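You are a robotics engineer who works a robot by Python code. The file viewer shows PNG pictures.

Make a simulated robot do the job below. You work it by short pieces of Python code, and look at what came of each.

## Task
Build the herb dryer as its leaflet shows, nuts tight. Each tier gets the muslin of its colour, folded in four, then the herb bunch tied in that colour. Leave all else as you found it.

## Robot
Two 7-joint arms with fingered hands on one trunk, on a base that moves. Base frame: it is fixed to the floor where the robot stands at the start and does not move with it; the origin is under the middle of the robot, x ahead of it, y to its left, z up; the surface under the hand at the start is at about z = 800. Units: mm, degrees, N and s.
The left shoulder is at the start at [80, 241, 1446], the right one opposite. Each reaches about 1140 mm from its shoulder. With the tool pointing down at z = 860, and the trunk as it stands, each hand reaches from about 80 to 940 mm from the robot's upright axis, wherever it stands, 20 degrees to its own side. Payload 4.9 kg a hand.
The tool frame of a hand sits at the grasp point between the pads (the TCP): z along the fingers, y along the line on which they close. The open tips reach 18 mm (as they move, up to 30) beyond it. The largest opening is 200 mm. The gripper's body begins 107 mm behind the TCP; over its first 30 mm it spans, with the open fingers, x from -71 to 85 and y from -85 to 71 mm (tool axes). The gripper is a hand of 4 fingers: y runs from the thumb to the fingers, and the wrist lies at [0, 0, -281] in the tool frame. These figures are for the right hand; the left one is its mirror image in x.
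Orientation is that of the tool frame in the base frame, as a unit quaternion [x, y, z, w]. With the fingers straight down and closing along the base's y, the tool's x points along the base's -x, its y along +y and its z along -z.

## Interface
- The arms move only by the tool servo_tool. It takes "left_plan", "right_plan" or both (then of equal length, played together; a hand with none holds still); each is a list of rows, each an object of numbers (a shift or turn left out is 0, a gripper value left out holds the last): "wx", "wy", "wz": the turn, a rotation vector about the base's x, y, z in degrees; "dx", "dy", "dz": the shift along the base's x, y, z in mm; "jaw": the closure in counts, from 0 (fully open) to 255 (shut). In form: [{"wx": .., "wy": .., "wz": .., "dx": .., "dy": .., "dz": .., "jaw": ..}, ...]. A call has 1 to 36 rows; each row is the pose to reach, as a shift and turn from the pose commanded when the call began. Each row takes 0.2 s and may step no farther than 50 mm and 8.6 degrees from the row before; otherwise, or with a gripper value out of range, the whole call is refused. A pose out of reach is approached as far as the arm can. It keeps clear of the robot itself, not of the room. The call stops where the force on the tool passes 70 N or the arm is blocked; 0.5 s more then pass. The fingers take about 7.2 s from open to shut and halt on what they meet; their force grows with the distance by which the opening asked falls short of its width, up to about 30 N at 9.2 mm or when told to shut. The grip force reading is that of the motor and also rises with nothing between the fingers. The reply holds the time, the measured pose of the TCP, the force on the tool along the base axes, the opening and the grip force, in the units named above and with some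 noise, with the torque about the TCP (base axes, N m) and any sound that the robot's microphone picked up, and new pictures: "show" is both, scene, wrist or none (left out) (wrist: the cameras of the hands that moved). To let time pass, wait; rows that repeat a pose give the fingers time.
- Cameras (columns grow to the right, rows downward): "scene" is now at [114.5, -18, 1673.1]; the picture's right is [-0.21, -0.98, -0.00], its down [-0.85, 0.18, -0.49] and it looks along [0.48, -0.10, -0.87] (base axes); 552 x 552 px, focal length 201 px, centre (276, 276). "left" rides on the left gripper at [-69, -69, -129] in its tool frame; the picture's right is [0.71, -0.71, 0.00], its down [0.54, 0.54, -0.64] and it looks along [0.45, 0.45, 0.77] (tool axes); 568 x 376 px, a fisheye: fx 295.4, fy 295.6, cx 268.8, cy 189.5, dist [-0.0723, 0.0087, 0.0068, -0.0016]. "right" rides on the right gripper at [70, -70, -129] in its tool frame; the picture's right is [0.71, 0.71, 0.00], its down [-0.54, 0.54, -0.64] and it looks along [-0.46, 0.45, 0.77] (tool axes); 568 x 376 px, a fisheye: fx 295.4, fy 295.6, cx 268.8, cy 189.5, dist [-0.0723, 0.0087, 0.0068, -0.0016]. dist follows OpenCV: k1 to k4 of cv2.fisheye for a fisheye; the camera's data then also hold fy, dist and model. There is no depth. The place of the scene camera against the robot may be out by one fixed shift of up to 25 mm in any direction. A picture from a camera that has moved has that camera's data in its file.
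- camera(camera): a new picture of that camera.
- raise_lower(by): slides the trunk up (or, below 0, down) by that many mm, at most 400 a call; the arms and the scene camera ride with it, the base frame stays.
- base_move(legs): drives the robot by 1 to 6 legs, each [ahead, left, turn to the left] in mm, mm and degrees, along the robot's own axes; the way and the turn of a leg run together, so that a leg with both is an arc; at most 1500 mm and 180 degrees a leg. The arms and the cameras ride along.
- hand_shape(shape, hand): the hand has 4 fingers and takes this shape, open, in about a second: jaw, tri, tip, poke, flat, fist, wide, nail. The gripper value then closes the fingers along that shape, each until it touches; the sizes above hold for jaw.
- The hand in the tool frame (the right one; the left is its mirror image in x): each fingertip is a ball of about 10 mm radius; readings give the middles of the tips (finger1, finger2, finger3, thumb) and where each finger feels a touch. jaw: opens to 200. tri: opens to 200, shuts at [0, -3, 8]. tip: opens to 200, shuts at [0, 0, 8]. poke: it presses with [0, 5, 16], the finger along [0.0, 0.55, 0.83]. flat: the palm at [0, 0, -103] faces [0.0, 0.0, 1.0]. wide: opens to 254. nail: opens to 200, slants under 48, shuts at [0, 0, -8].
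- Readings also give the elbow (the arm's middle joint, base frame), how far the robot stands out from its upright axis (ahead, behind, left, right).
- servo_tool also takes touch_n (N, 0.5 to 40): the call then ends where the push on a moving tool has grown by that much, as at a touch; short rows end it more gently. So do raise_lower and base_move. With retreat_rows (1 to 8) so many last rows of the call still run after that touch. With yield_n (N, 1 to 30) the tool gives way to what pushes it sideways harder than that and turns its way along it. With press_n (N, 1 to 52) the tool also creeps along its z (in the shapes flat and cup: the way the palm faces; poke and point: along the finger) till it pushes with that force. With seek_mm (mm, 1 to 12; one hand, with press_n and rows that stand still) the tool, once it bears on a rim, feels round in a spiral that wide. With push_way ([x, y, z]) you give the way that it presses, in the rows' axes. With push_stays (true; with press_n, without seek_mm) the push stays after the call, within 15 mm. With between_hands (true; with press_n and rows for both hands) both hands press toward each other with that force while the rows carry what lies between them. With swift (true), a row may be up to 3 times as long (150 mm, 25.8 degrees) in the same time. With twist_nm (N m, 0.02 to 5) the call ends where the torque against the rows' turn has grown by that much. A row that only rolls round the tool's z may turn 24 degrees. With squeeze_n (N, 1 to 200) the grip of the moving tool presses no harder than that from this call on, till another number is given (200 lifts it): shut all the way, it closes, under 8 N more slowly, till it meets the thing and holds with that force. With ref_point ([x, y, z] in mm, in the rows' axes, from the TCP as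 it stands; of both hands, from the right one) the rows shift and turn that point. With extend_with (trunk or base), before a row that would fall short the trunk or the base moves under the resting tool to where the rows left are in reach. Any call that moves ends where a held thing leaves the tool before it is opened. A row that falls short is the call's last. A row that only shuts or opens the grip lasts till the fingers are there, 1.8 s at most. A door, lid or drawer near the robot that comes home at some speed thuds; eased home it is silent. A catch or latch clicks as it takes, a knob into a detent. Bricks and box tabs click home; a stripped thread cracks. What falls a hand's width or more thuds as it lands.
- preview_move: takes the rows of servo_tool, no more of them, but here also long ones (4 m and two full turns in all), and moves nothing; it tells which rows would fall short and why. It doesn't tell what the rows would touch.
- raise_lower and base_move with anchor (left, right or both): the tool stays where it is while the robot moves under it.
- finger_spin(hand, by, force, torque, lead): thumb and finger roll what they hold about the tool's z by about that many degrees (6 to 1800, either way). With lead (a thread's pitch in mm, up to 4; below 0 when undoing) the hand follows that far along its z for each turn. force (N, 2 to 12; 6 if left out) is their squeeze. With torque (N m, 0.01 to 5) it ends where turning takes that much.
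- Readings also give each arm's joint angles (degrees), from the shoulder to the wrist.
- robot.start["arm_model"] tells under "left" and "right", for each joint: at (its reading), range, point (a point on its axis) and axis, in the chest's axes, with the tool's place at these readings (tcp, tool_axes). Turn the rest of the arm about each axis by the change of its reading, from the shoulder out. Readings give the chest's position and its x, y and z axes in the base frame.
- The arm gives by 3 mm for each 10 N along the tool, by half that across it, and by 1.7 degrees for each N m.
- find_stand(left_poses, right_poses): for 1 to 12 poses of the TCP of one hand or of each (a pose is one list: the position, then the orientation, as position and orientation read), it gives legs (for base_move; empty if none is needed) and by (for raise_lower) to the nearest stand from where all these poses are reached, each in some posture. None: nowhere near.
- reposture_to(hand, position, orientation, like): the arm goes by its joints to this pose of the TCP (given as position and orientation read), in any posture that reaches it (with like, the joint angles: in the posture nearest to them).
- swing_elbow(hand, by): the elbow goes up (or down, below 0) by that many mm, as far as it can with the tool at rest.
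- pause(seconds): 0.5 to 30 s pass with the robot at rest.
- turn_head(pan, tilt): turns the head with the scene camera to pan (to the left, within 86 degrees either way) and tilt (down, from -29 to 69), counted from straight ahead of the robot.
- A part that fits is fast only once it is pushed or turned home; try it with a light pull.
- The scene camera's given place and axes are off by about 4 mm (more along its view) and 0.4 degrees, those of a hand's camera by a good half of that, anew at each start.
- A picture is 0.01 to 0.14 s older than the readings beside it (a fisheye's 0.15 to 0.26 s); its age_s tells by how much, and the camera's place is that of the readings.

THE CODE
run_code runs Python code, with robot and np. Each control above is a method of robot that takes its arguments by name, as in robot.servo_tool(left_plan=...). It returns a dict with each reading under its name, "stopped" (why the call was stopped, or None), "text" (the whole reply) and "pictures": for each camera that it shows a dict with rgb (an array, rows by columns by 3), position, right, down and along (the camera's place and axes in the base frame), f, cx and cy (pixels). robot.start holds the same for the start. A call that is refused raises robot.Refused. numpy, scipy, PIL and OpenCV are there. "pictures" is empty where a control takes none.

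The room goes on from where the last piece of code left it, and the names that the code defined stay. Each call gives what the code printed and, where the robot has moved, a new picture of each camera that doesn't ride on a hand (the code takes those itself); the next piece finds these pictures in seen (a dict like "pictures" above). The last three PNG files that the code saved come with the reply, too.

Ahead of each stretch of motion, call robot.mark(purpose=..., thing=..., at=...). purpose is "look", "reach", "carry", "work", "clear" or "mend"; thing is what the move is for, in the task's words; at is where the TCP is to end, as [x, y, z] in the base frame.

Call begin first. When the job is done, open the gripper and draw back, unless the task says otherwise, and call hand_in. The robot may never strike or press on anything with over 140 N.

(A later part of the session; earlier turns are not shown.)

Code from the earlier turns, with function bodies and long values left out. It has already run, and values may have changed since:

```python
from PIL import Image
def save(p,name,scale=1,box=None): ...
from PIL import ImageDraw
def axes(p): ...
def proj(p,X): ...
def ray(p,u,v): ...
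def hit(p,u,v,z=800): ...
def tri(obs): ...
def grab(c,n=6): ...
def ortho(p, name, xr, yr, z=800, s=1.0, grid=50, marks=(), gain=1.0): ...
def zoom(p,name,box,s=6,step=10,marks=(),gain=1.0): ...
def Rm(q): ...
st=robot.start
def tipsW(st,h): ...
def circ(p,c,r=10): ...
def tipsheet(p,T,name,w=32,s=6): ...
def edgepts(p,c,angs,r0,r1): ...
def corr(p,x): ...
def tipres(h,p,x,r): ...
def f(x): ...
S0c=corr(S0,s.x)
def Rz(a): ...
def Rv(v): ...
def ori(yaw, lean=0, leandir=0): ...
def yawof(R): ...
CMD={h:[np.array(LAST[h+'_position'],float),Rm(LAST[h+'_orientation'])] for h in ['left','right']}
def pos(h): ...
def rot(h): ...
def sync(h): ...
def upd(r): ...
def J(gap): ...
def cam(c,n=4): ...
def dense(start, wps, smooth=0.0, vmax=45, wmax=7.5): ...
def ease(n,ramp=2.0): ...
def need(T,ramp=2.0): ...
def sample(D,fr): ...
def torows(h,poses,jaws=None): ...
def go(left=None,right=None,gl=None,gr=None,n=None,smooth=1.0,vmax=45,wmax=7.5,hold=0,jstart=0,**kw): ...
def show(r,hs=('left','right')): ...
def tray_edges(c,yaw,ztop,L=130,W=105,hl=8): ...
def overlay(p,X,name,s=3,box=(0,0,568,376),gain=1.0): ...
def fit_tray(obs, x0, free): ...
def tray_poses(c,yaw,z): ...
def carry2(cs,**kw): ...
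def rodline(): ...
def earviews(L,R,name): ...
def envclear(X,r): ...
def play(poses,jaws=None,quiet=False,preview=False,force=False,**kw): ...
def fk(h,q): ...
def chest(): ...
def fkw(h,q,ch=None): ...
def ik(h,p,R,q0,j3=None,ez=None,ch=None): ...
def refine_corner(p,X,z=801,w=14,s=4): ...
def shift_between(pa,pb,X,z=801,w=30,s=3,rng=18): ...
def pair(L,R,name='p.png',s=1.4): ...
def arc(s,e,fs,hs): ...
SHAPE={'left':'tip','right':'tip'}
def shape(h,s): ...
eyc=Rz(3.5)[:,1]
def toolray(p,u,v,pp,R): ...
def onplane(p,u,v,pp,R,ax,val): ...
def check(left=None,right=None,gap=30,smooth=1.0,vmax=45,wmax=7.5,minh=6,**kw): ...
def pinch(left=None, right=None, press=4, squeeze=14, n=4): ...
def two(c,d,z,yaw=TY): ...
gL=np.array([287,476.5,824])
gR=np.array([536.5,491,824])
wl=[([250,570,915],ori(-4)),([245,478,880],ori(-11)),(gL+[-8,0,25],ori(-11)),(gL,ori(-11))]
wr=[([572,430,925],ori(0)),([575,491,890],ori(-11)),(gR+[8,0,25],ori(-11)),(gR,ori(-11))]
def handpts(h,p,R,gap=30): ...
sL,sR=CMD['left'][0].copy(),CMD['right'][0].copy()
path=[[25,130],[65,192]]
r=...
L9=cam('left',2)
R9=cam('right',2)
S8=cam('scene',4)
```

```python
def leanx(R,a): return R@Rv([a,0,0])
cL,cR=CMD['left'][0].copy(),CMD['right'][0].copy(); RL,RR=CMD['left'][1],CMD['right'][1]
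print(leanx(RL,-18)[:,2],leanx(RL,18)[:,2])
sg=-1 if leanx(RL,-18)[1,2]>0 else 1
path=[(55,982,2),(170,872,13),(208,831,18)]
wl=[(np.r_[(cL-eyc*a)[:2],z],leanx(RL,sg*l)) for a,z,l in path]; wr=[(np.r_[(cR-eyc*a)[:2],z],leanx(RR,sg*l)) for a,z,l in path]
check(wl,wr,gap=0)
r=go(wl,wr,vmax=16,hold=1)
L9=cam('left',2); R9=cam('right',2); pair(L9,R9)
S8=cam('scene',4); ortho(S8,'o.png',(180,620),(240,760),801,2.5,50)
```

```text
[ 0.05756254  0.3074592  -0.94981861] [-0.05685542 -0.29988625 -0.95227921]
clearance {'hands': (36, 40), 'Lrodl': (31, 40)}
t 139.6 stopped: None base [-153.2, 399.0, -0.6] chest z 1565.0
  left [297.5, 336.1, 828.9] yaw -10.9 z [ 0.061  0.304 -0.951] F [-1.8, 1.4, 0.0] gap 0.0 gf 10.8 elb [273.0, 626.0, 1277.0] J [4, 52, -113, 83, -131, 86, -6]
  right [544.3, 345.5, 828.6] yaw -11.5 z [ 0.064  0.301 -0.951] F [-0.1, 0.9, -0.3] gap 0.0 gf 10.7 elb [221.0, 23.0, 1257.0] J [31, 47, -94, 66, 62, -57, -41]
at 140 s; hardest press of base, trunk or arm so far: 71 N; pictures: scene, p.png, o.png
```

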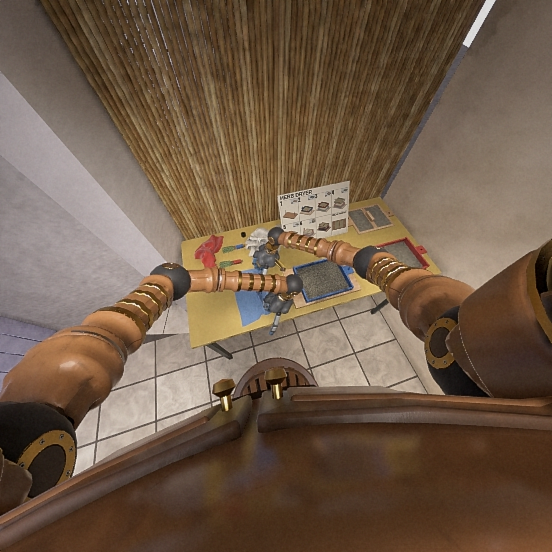

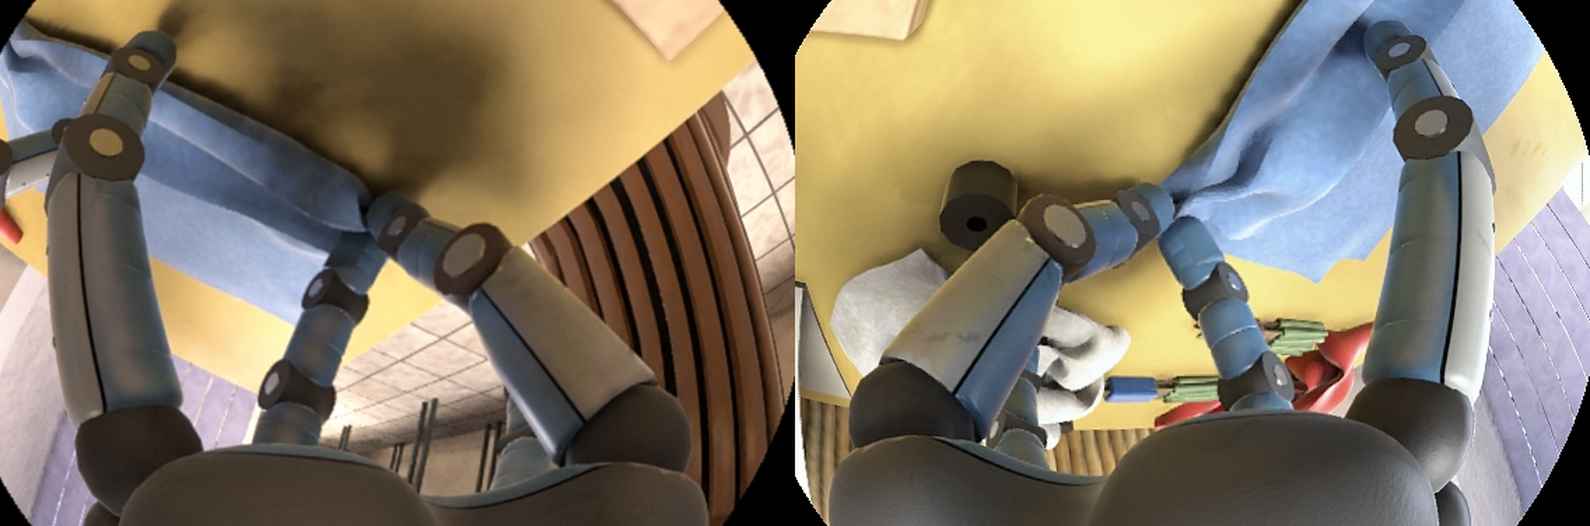

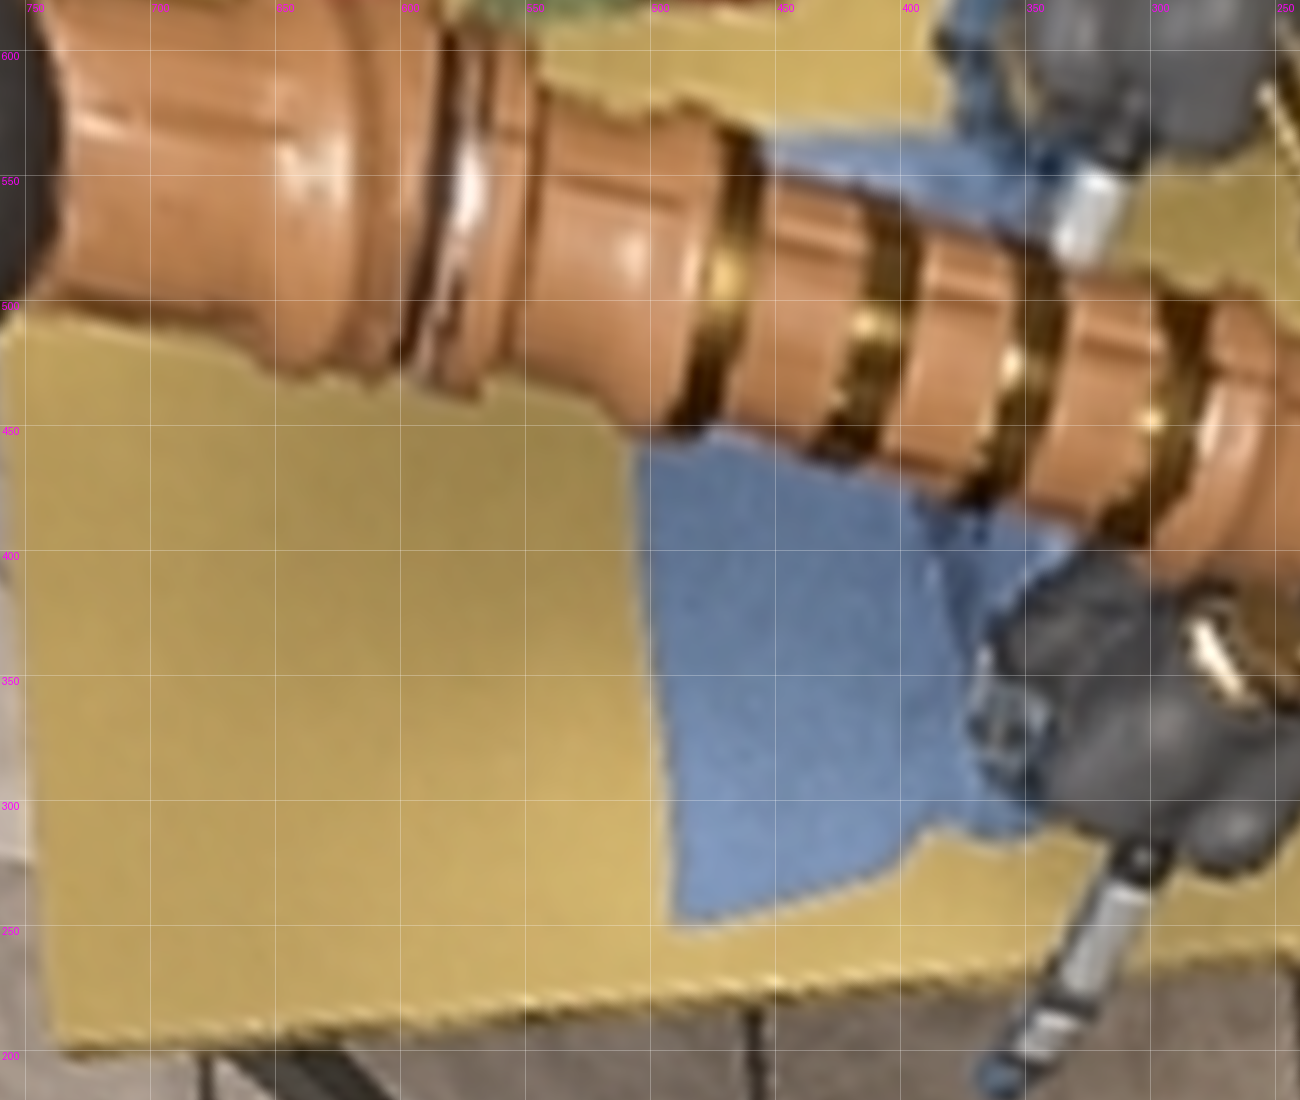

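```python
L9=cam('left',4); R9=cam('right',4)
zoom(L9,'l.png',(0,0,340,300),4,0,gain=1.3); zoom(R9,'r.png',(240,0,568,260),4.4,0)
```

```text
at 140 s; hardest press of base, trunk or arm so far: 71 N; pictures: l.png, r.png
```

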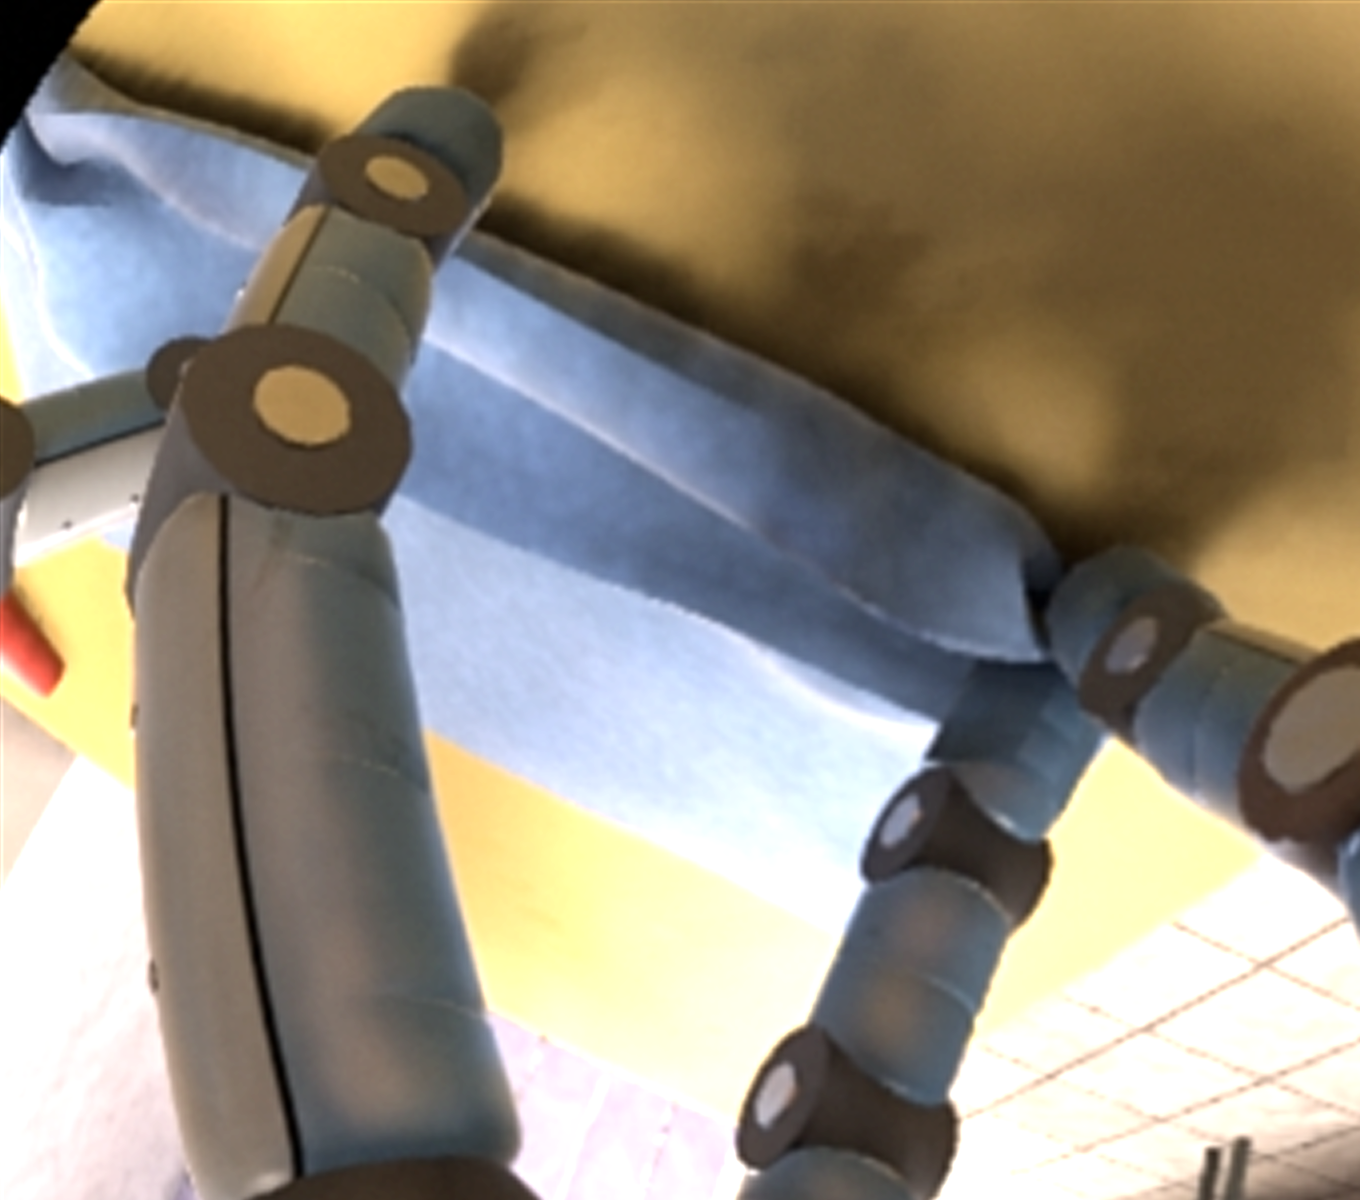

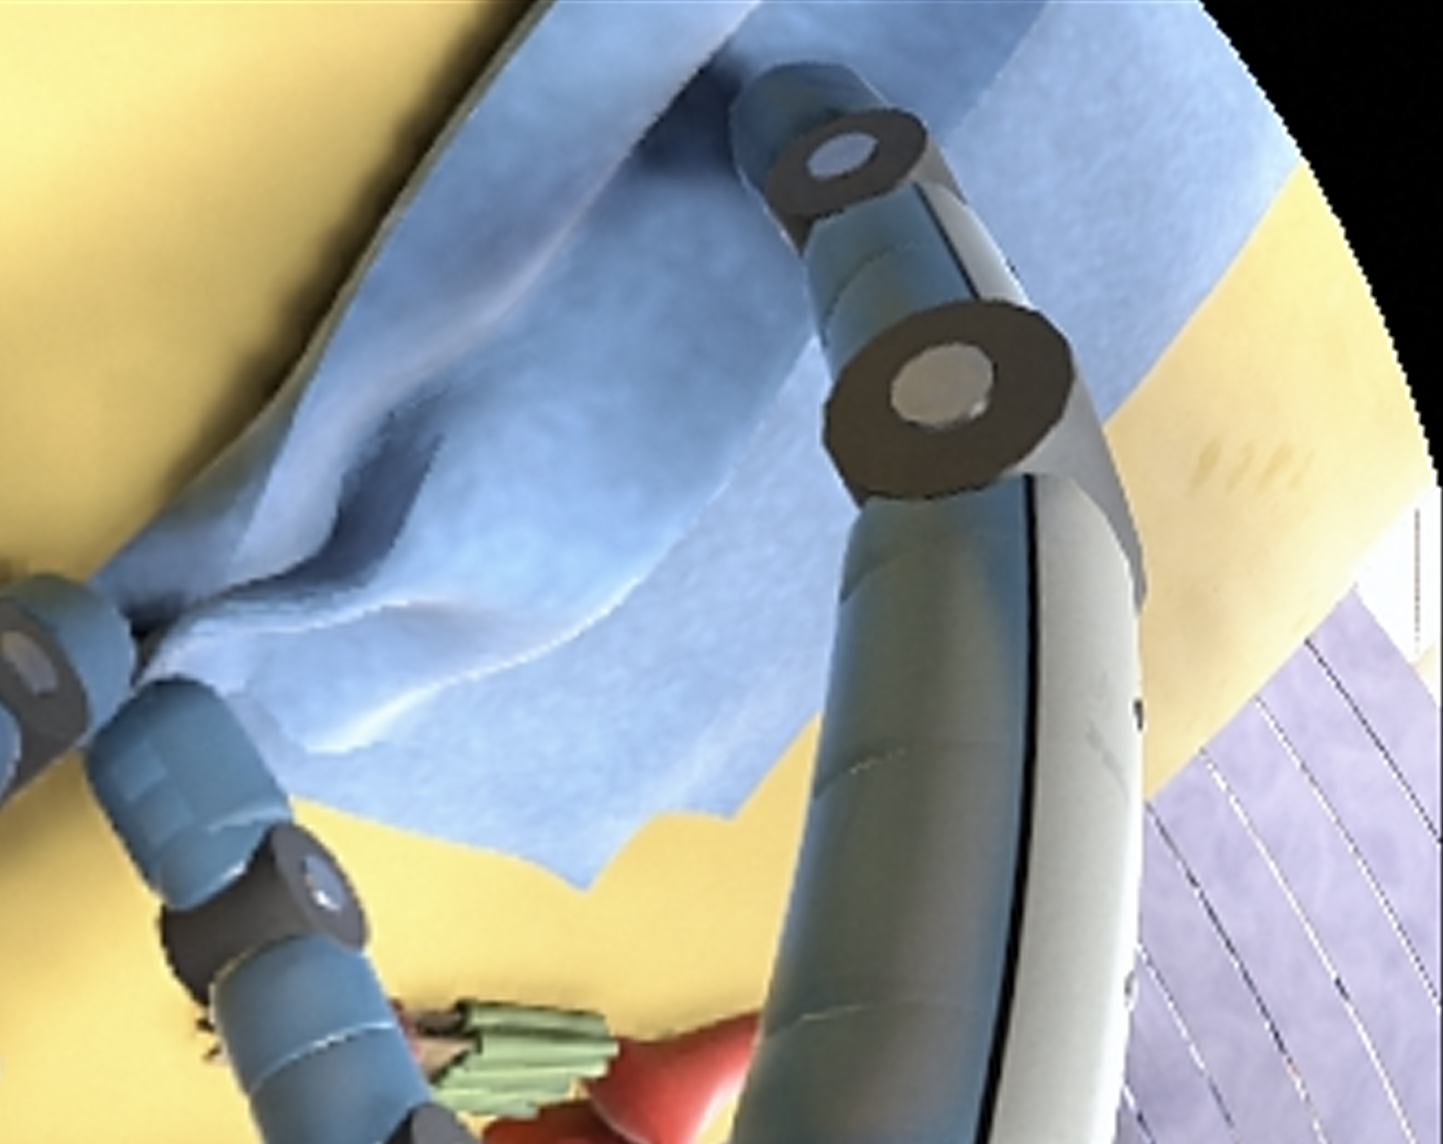

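```python
robot.mark(purpose='clear',thing='blue muslin',at=[297,330,880])
pl,pr=CMD['left'][0].copy(),CMD['right'][0].copy()
go([(pl+[0,-4,3],None)],[(pr+[0,-4,3],None)],gl=30,gr=30,n=3,hold=1,quiet=True)
wl=[(pl+[-5,-8,60],None),([262,400,965],ori(0)),([300,600,965],ori(25))]
wr=[(pr+[5,-8,60],None),([575,330,965],ori(0)),([500,330,975],ori(25))]
check(wl,wr); go(wl,wr,hold=1,gl=34,gr=34)
L9=cam('left',3); R9=cam('right',3); pair(L9,R9)
S8=cam('scene',6); ortho(S8,'o.png',(200,620),(240,620),803,2.8,20)
ortho(R9,'r.png',(230,600),(280,560),803,3,20)
```

```text
clearance {'hands': (-18, 12), 'Lrodl': (29, 0)}
Traceback (most recent call last):
  File "code55", line 7, in <module>
    check(wl,wr); go(wl,wr,hold=1,gl=34,gr=34)
    ~~~~~^^^^^^^
  File "code43", line 15, in check
    if best['hands'][0]<minh: raise RuntimeError('hands too close')
                              ^^^^^^^^^^^^^^^^^^^^^^^^^^^^^^^^^^^^^
RuntimeError: hands too close
at 141 s; hardest press of base, trunk or arm so far: 71 N; pictures: scene
```

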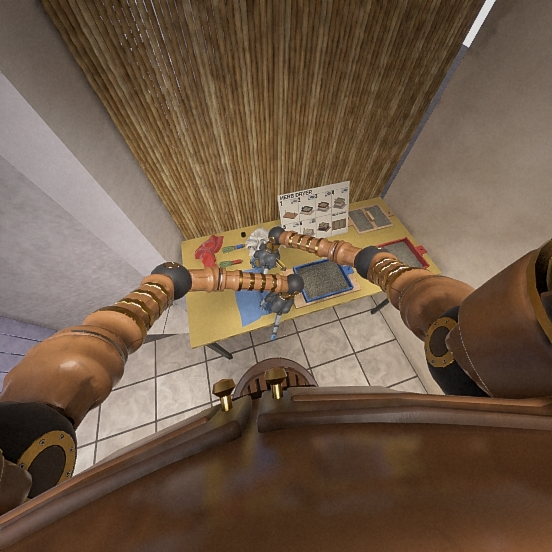

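```python
pl,pr=CMD['left'][0].copy(),CMD['right'][0].copy()
wl=[(pl+[-8,-6,50],None),([245,345,930],ori(-11)),([240,470,950],ori(0)),([330,610,965],ori(48))]
wr=[(pr+[8,-6,50],None),([590,335,930],ori(-11)),([590,310,955],ori(10)),([500,320,975],ori(48))]
check(wl,wr,smooth=0.7); go(wl,wr,hold=1,gl=34,gr=34,smooth=0.7)
L9=cam('left',3); R9=cam('right',3); pair(L9,R9)
S8=cam('scene',6); ortho(S8,'o.png',(200,620),(240,620),803,2.8,20)
ortho(R9,'r.png',(230,600),(280,560),803,3,20)
```

```text
clearance {'hands': (32, 0), 'Lrodl': (29, 0), 'Rrodl': (30, 39)}
t 145.1 stopped: None base [-153.2, 399.0, -0.6] chest z 1565.9
  left [330.7, 610.5, 962.8] yaw 47.6 z [-0.002 -0.001 -1.   ] F [-1.3, 1.7, 0.8] gap 35.5 gf 0.0 elb [126.0, 965.0, 1325.0] J [65, 60, -119, 119, -130, 83, 23]
  right [499.4, 319.9, 973.2] yaw 48.0 z [-0.004  0.005 -1.   ] F [1.6, 1.1, -0.2] gap 34.1 gf 0.0 elb [284.0, -22.0, 1368.0] J [32, 65, -104, 90, 65, -77, -74]
at 145 s; hardest press of base, trunk or arm so far: 71 N; pictures: scene, p.png, o.png, r.png
```

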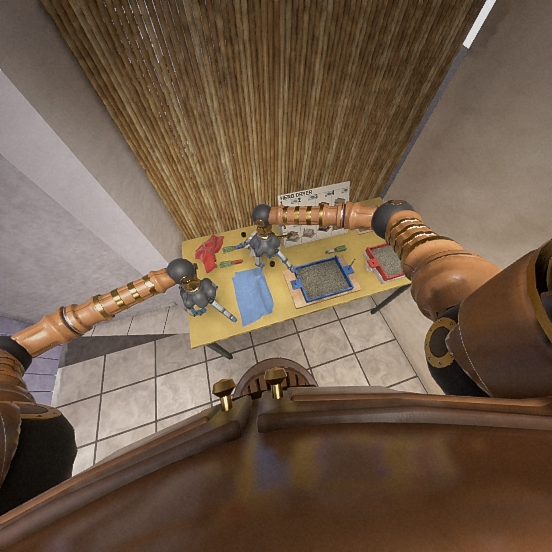

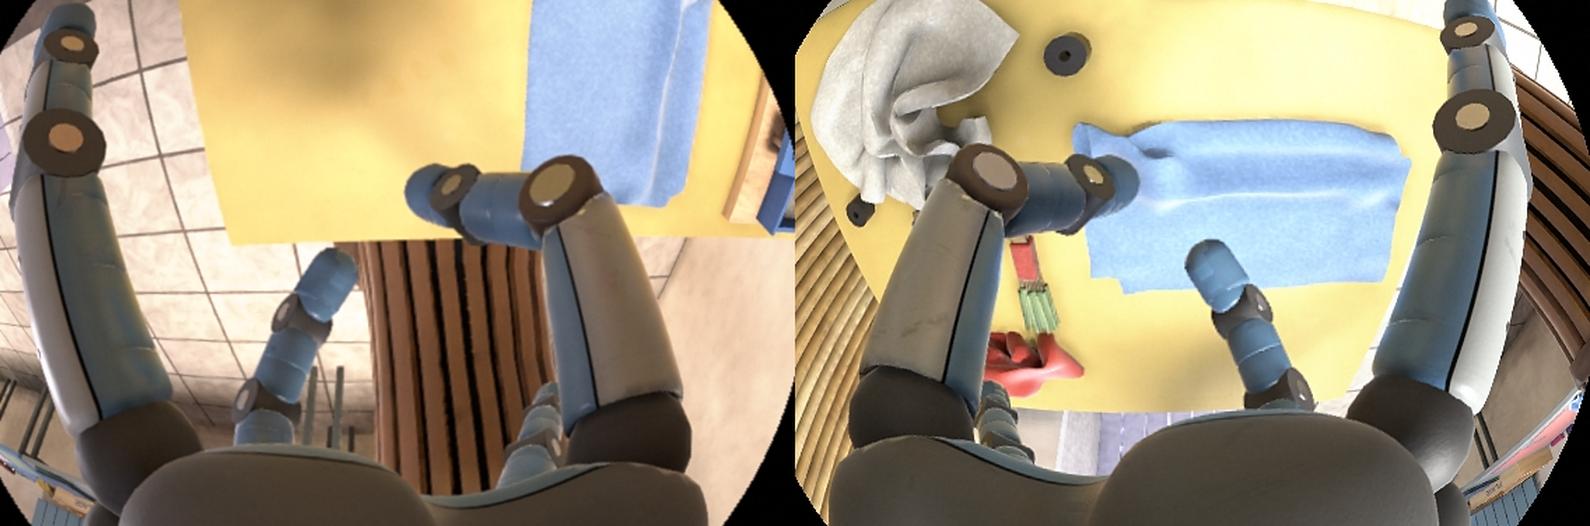

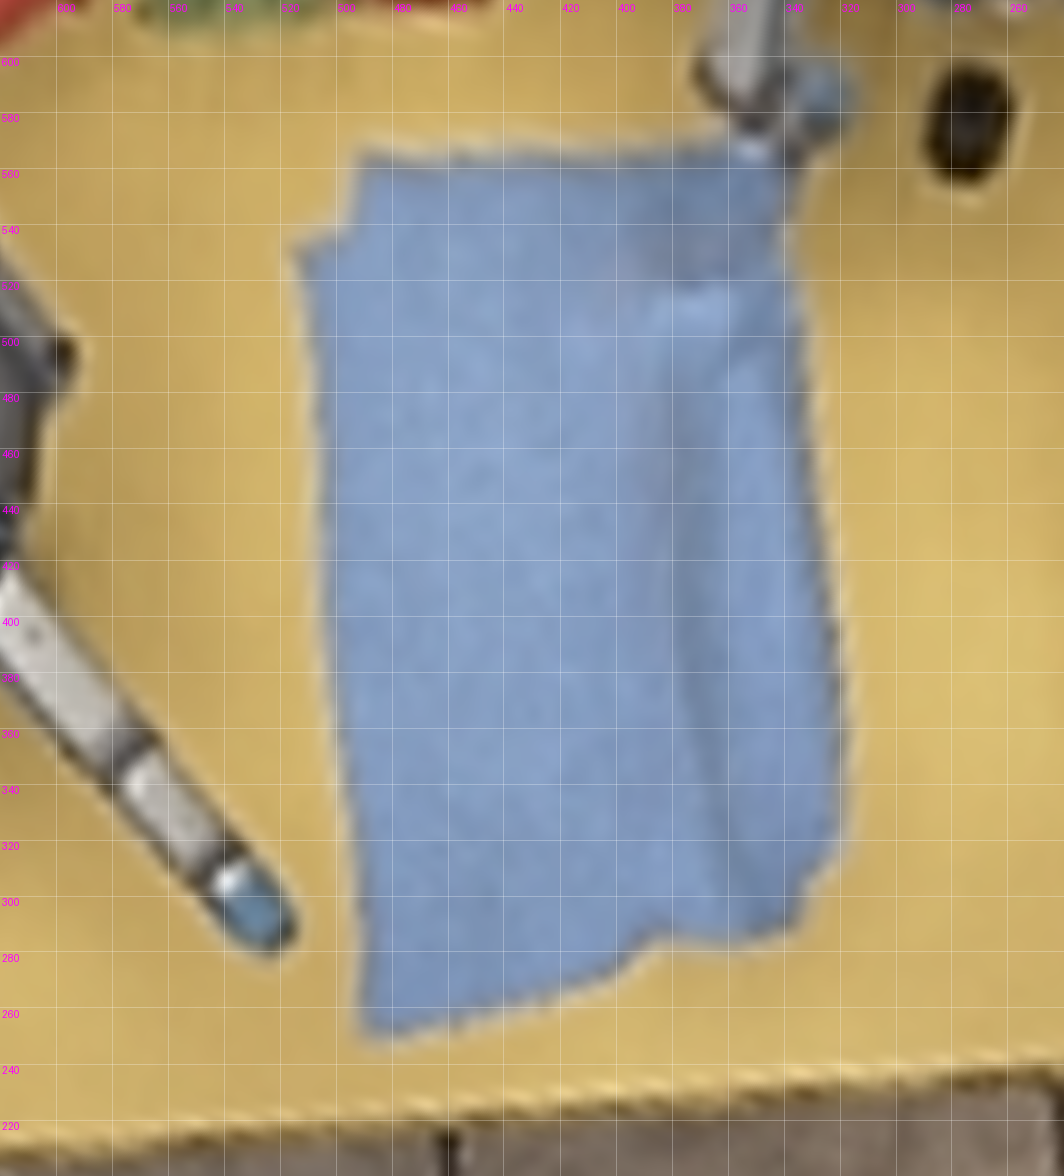

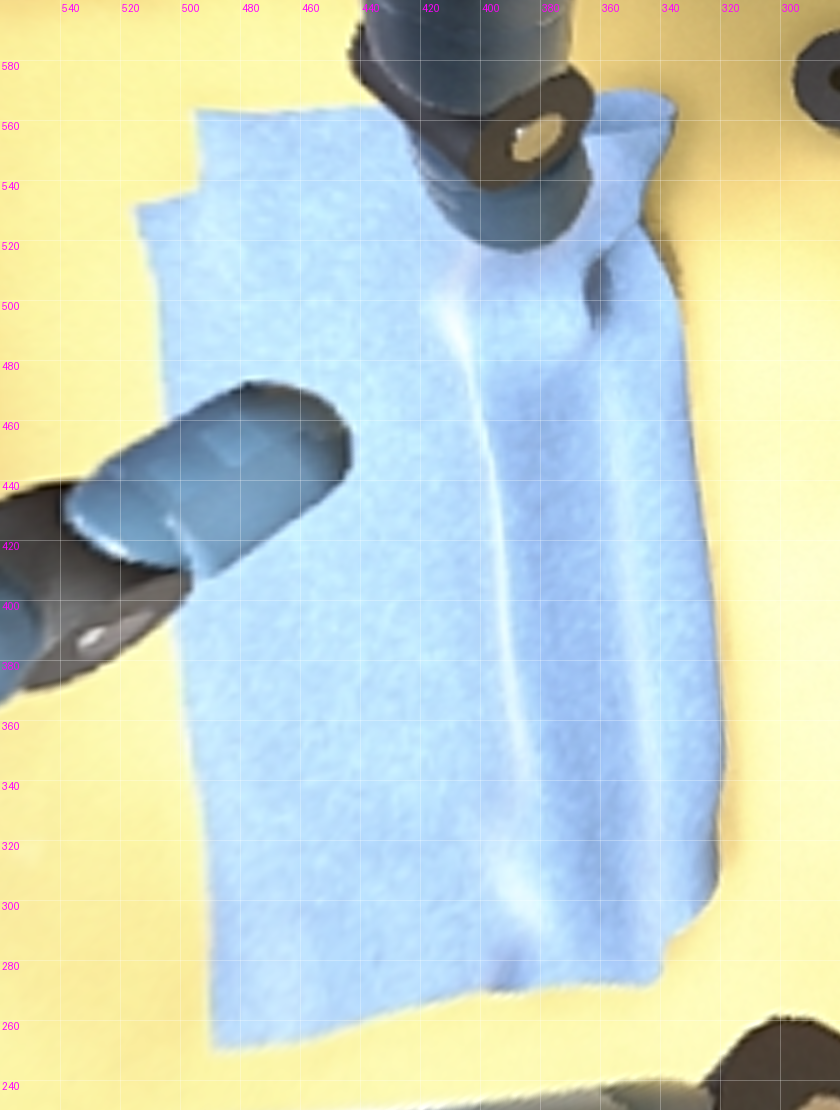

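```python
def ring(p,R,r,z,n=48): t=np.linspace(0,2*np.pi,n,endpoint=False); return np.stack([r*np.cos(t),r*np.sin(t),np.full(n,z)],-1)@R.T+p
ims=[]
for S,pp,RR in[(S8,pos('left'),rot('left')),(S8,pos('right'),rot('right')),(S0c,np.array(st['left_position']),Rm(st['left_orientation']))]:
    c=pp+RR@[0,0,-128]
    im=ortho(S,None,(c[0]-130,c[0]+130),(c[1]-130,c[1]+130),c[2],2); I=Image.fromarray(im); d=ImageDraw.Draw(I)
    for r_ in(70,80): d.ellipse([260-2*r_,260-2*r_,260+2*r_,260+2*r_],outline=(0,255,0))
    ims.append(np.array(I)[:520,:520])
Image.fromarray(np.hstack(ims)).save('b.png')
def hh(pl,Rl,pr,Rr,gl=34,gr=34):
    (A,ra),(B,rb)=handpts('left',pl,Rl,gl),handpts('right',pr,Rr,gr)
    return (np.linalg.norm(A[:,None]-B[None],axis=2)-ra[:,None]-rb[None]).min()
e=Rz(5)[:,1]; c=np.array([413,415,822.])
print('rows: left yaw, cols: right yaw',list(range(5,100,10)))
for yl in range(5,100,10):
    print(yl,[round(min(hh(c+e*79,ori(yl),c-e*79,ori(yr),g1,g2) for g1,g2 in[(34,34),(0,0),(0,34)])) for yr in range(5,100,10)])
```

```text
rows: left yaw, cols: right yaw [5, 15, 25, 35, 45, 55, 65, 75, 85, 95]
5 [12, 13, 16, 15, 12, 12, 15, 7, -9, -19]
15 [13, 15, 18, 14, 13, 14, 16, -1, -14, -14]
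25 [16, 18, 19, 16, 16, 17, 10, -7, -22, -8]
35 [15, 14, 16, 19, 15, 14, 5, -14, -19, -7]
45 [12, 13, 16, 15, 13, 12, 1, -18, -16, -5]
55 [12, 14, 17, 14, 12, 13, -2, -19, -18, -3]
65 [15, 16, 10, 5, 1, -2, 0, -16, -17, -1]
75 [7, -1, -7, -14, -18, -19, -16, -11, -15, -3]
85 [-9, -16, -20, -16, -8, -10, -11, -9, -10, -16]
95 [-23, -14, -6, 1, 6, 8, 9, -3, -16, -30]
at 145 s; hardest press of base, trunk or arm so far: 71 N; pictures: b.png
```

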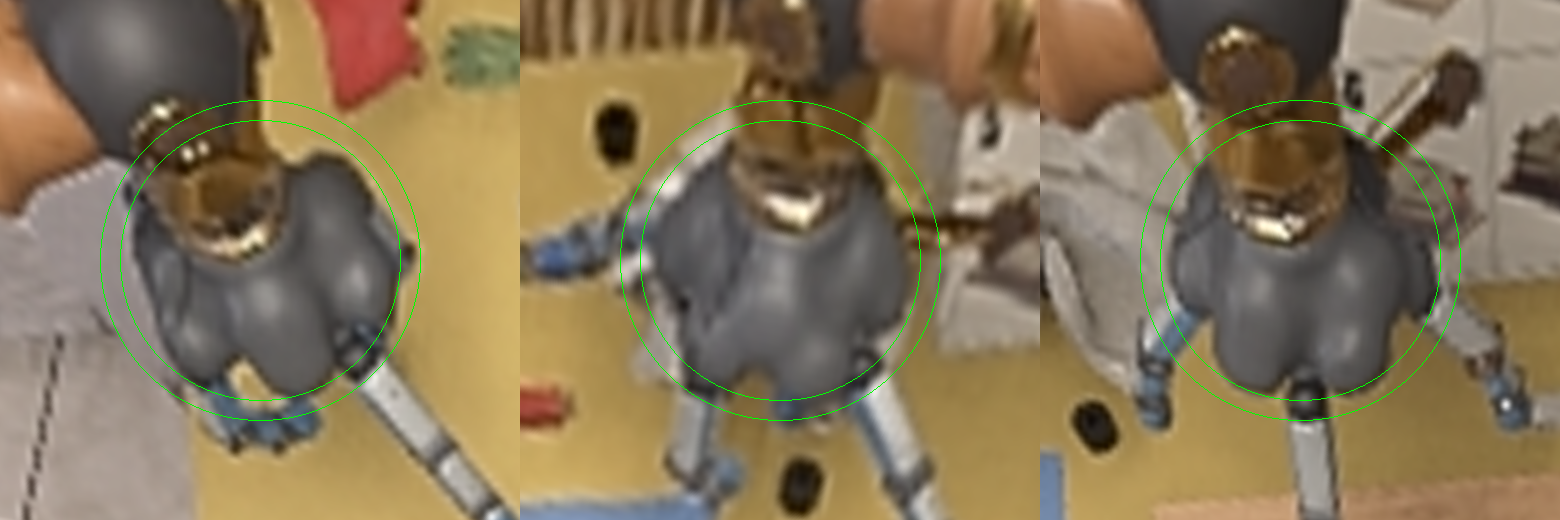

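```python
gL=np.array([407,477.5,826])
robot.mark(purpose='reach',thing='blue muslin',at=list(gL))
wl=[([395,510,900],ori(80)),(gL+[0,0,30],ori(87)),(gL,ori(87))]; wr=[([470,270,990],ori(42))]
check(wl,wr,gap=36)
go(wl,wr,vmax=30,gl=36,gr=40,quiet=True)
robot.mark(purpose='work',thing='blue muslin',at=[407,477,821])
r=pinch([0,0,0],None,press=8,squeeze=12)
print(r['left_fingertips'])
L9=cam('left',2); R9=cam('right',2); pair(L9,R9)
```

```text
clearance {'hands': (93, 32), 'Rrodl': (29, 11)}
t 151.6 stopped: None base [-153.2, 399.0, -0.6] chest z 1565.3
  left [408.6, 477.7, 815.3] yaw 86.7 z [ 0.003  0.006 -1.   ] F [-1.6, 0.5, 7.8] gap 19.9 gf 11.9 elb [163.0, 794.0, 1214.0] J [42, 40, -104, 86, -141, 78, 53]
[[-116.5, 0.0, 5.9], [0.3, 8.0, 2.5], [123.0, 0.1, 4.5], [0.0, -11.4, 3.5]]
at 152 s; hardest press of base, trunk or arm so far: 71 N; pictures: scene, p.png
```

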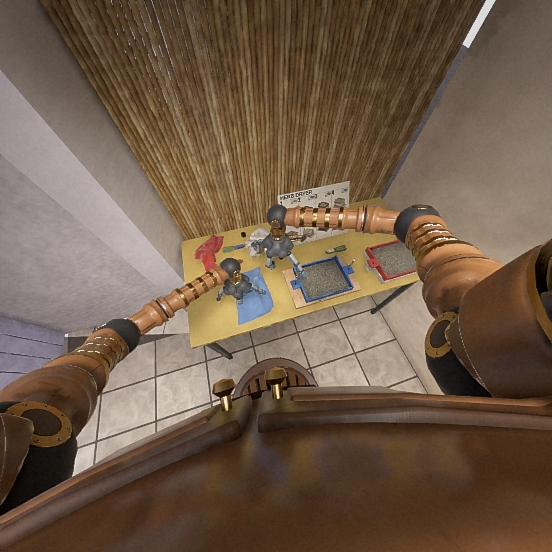

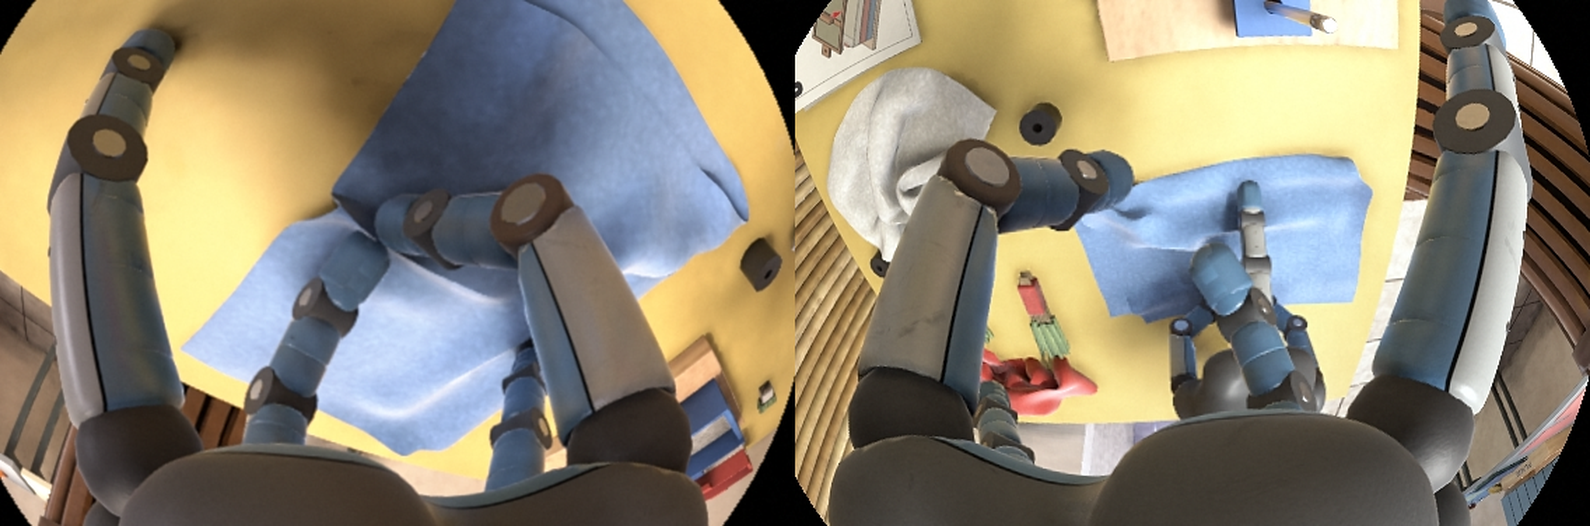

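```python
wl=[([408,478,832],ori(85)),([408,484,842],ori(48,7,-85))]
wr=[([440,300,930],ori(42))]
check(wl,wr,gap={'left':0,'right':40})
r=go(wl,wr,vmax=14,wmax=5,hold=1)
print(r['left_fingertips'])
L9=cam('left',3); R9=cam('right',3); pair(L9,R9)
ortho(R9,'r.png',(250,600),(280,540),805,3,20)
```

```text
clearance {'hands': (71, 39)}
t 154.5 stopped: None base [-153.2, 399.0, -0.6] chest z 1565.2
  left [407.4, 484.1, 839.0] yaw 48.1 z [ 0.003 -0.125 -0.992] F [-1.4, 0.0, 0.3] gap 18.4 gf 11.6 elb [183.0, 845.0, 1256.0] J [46, 48, -112, 91, -131, 68, 17]
  right [439.1, 299.8, 927.7] yaw 41.9 z [-0.003  0.003 -1.   ] F [2.0, 0.5, -0.7] gap 39.7 gf 0.0 elb [247.0, -50.0, 1334.0] J [38, 61, -110, 96, 58, -76, -65]
[[-116.5, 0.0, 5.9], [0.3, 8.0, 2.5], [123.0, 0.1, 4.5], [0.1, -11.0, 4.1]]
at 154 s; hardest press of base, trunk or arm so far: 71 N; pictures: scene, p.png, r.png
```

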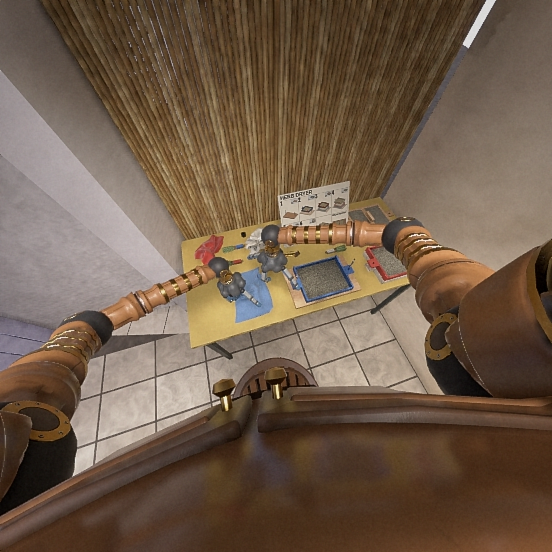

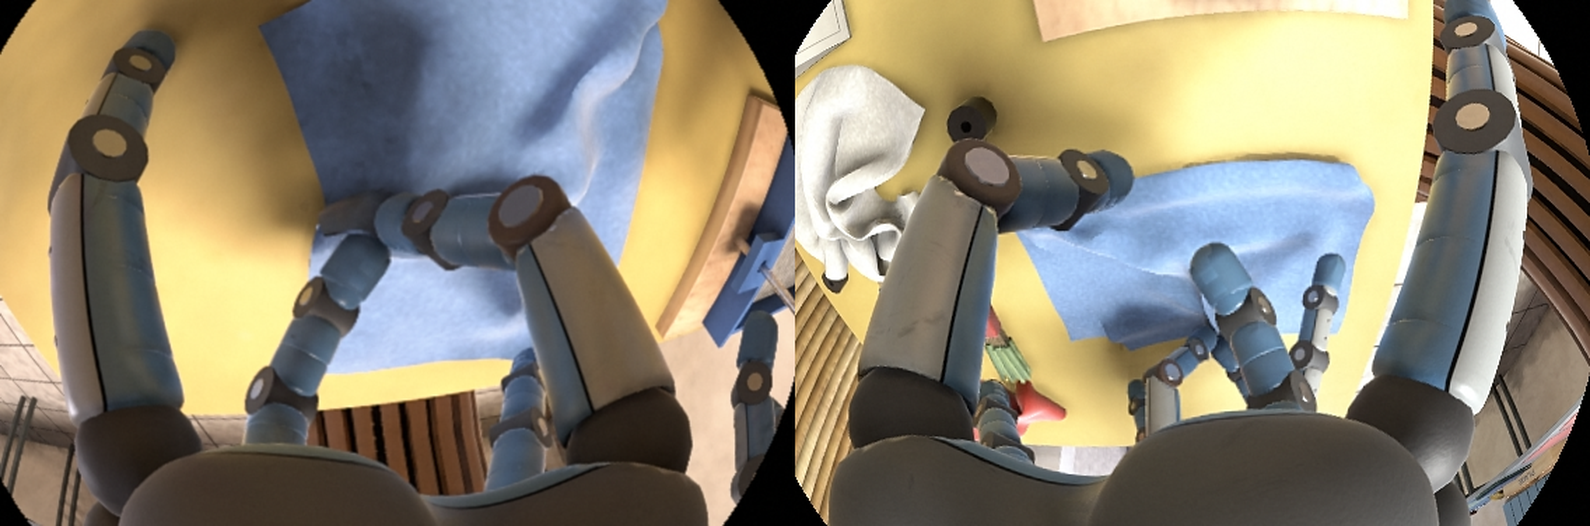

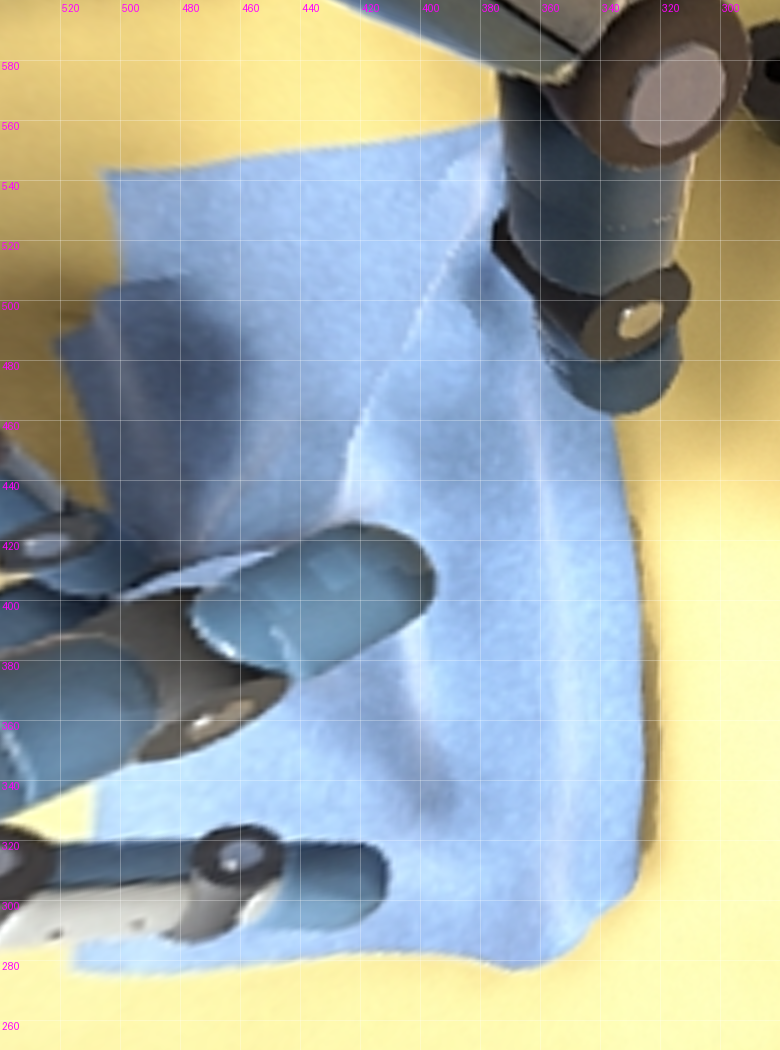

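```python
L9=cam('left',6); R9=cam('right',6)
zoom(L9,'l.png',(160,0,360,290),4.5,0,gain=1.5); zoom(R9,'r.png',(150,150,420,290),5.5,0,gain=1.0)
S8=cam('scene',8); zoom(S8,'s.png',(210,255,290,335),12,0)
```

```text
at 154 s; hardest press of base, trunk or arm so far: 71 N; pictures: l.png, r.png, s.png
```

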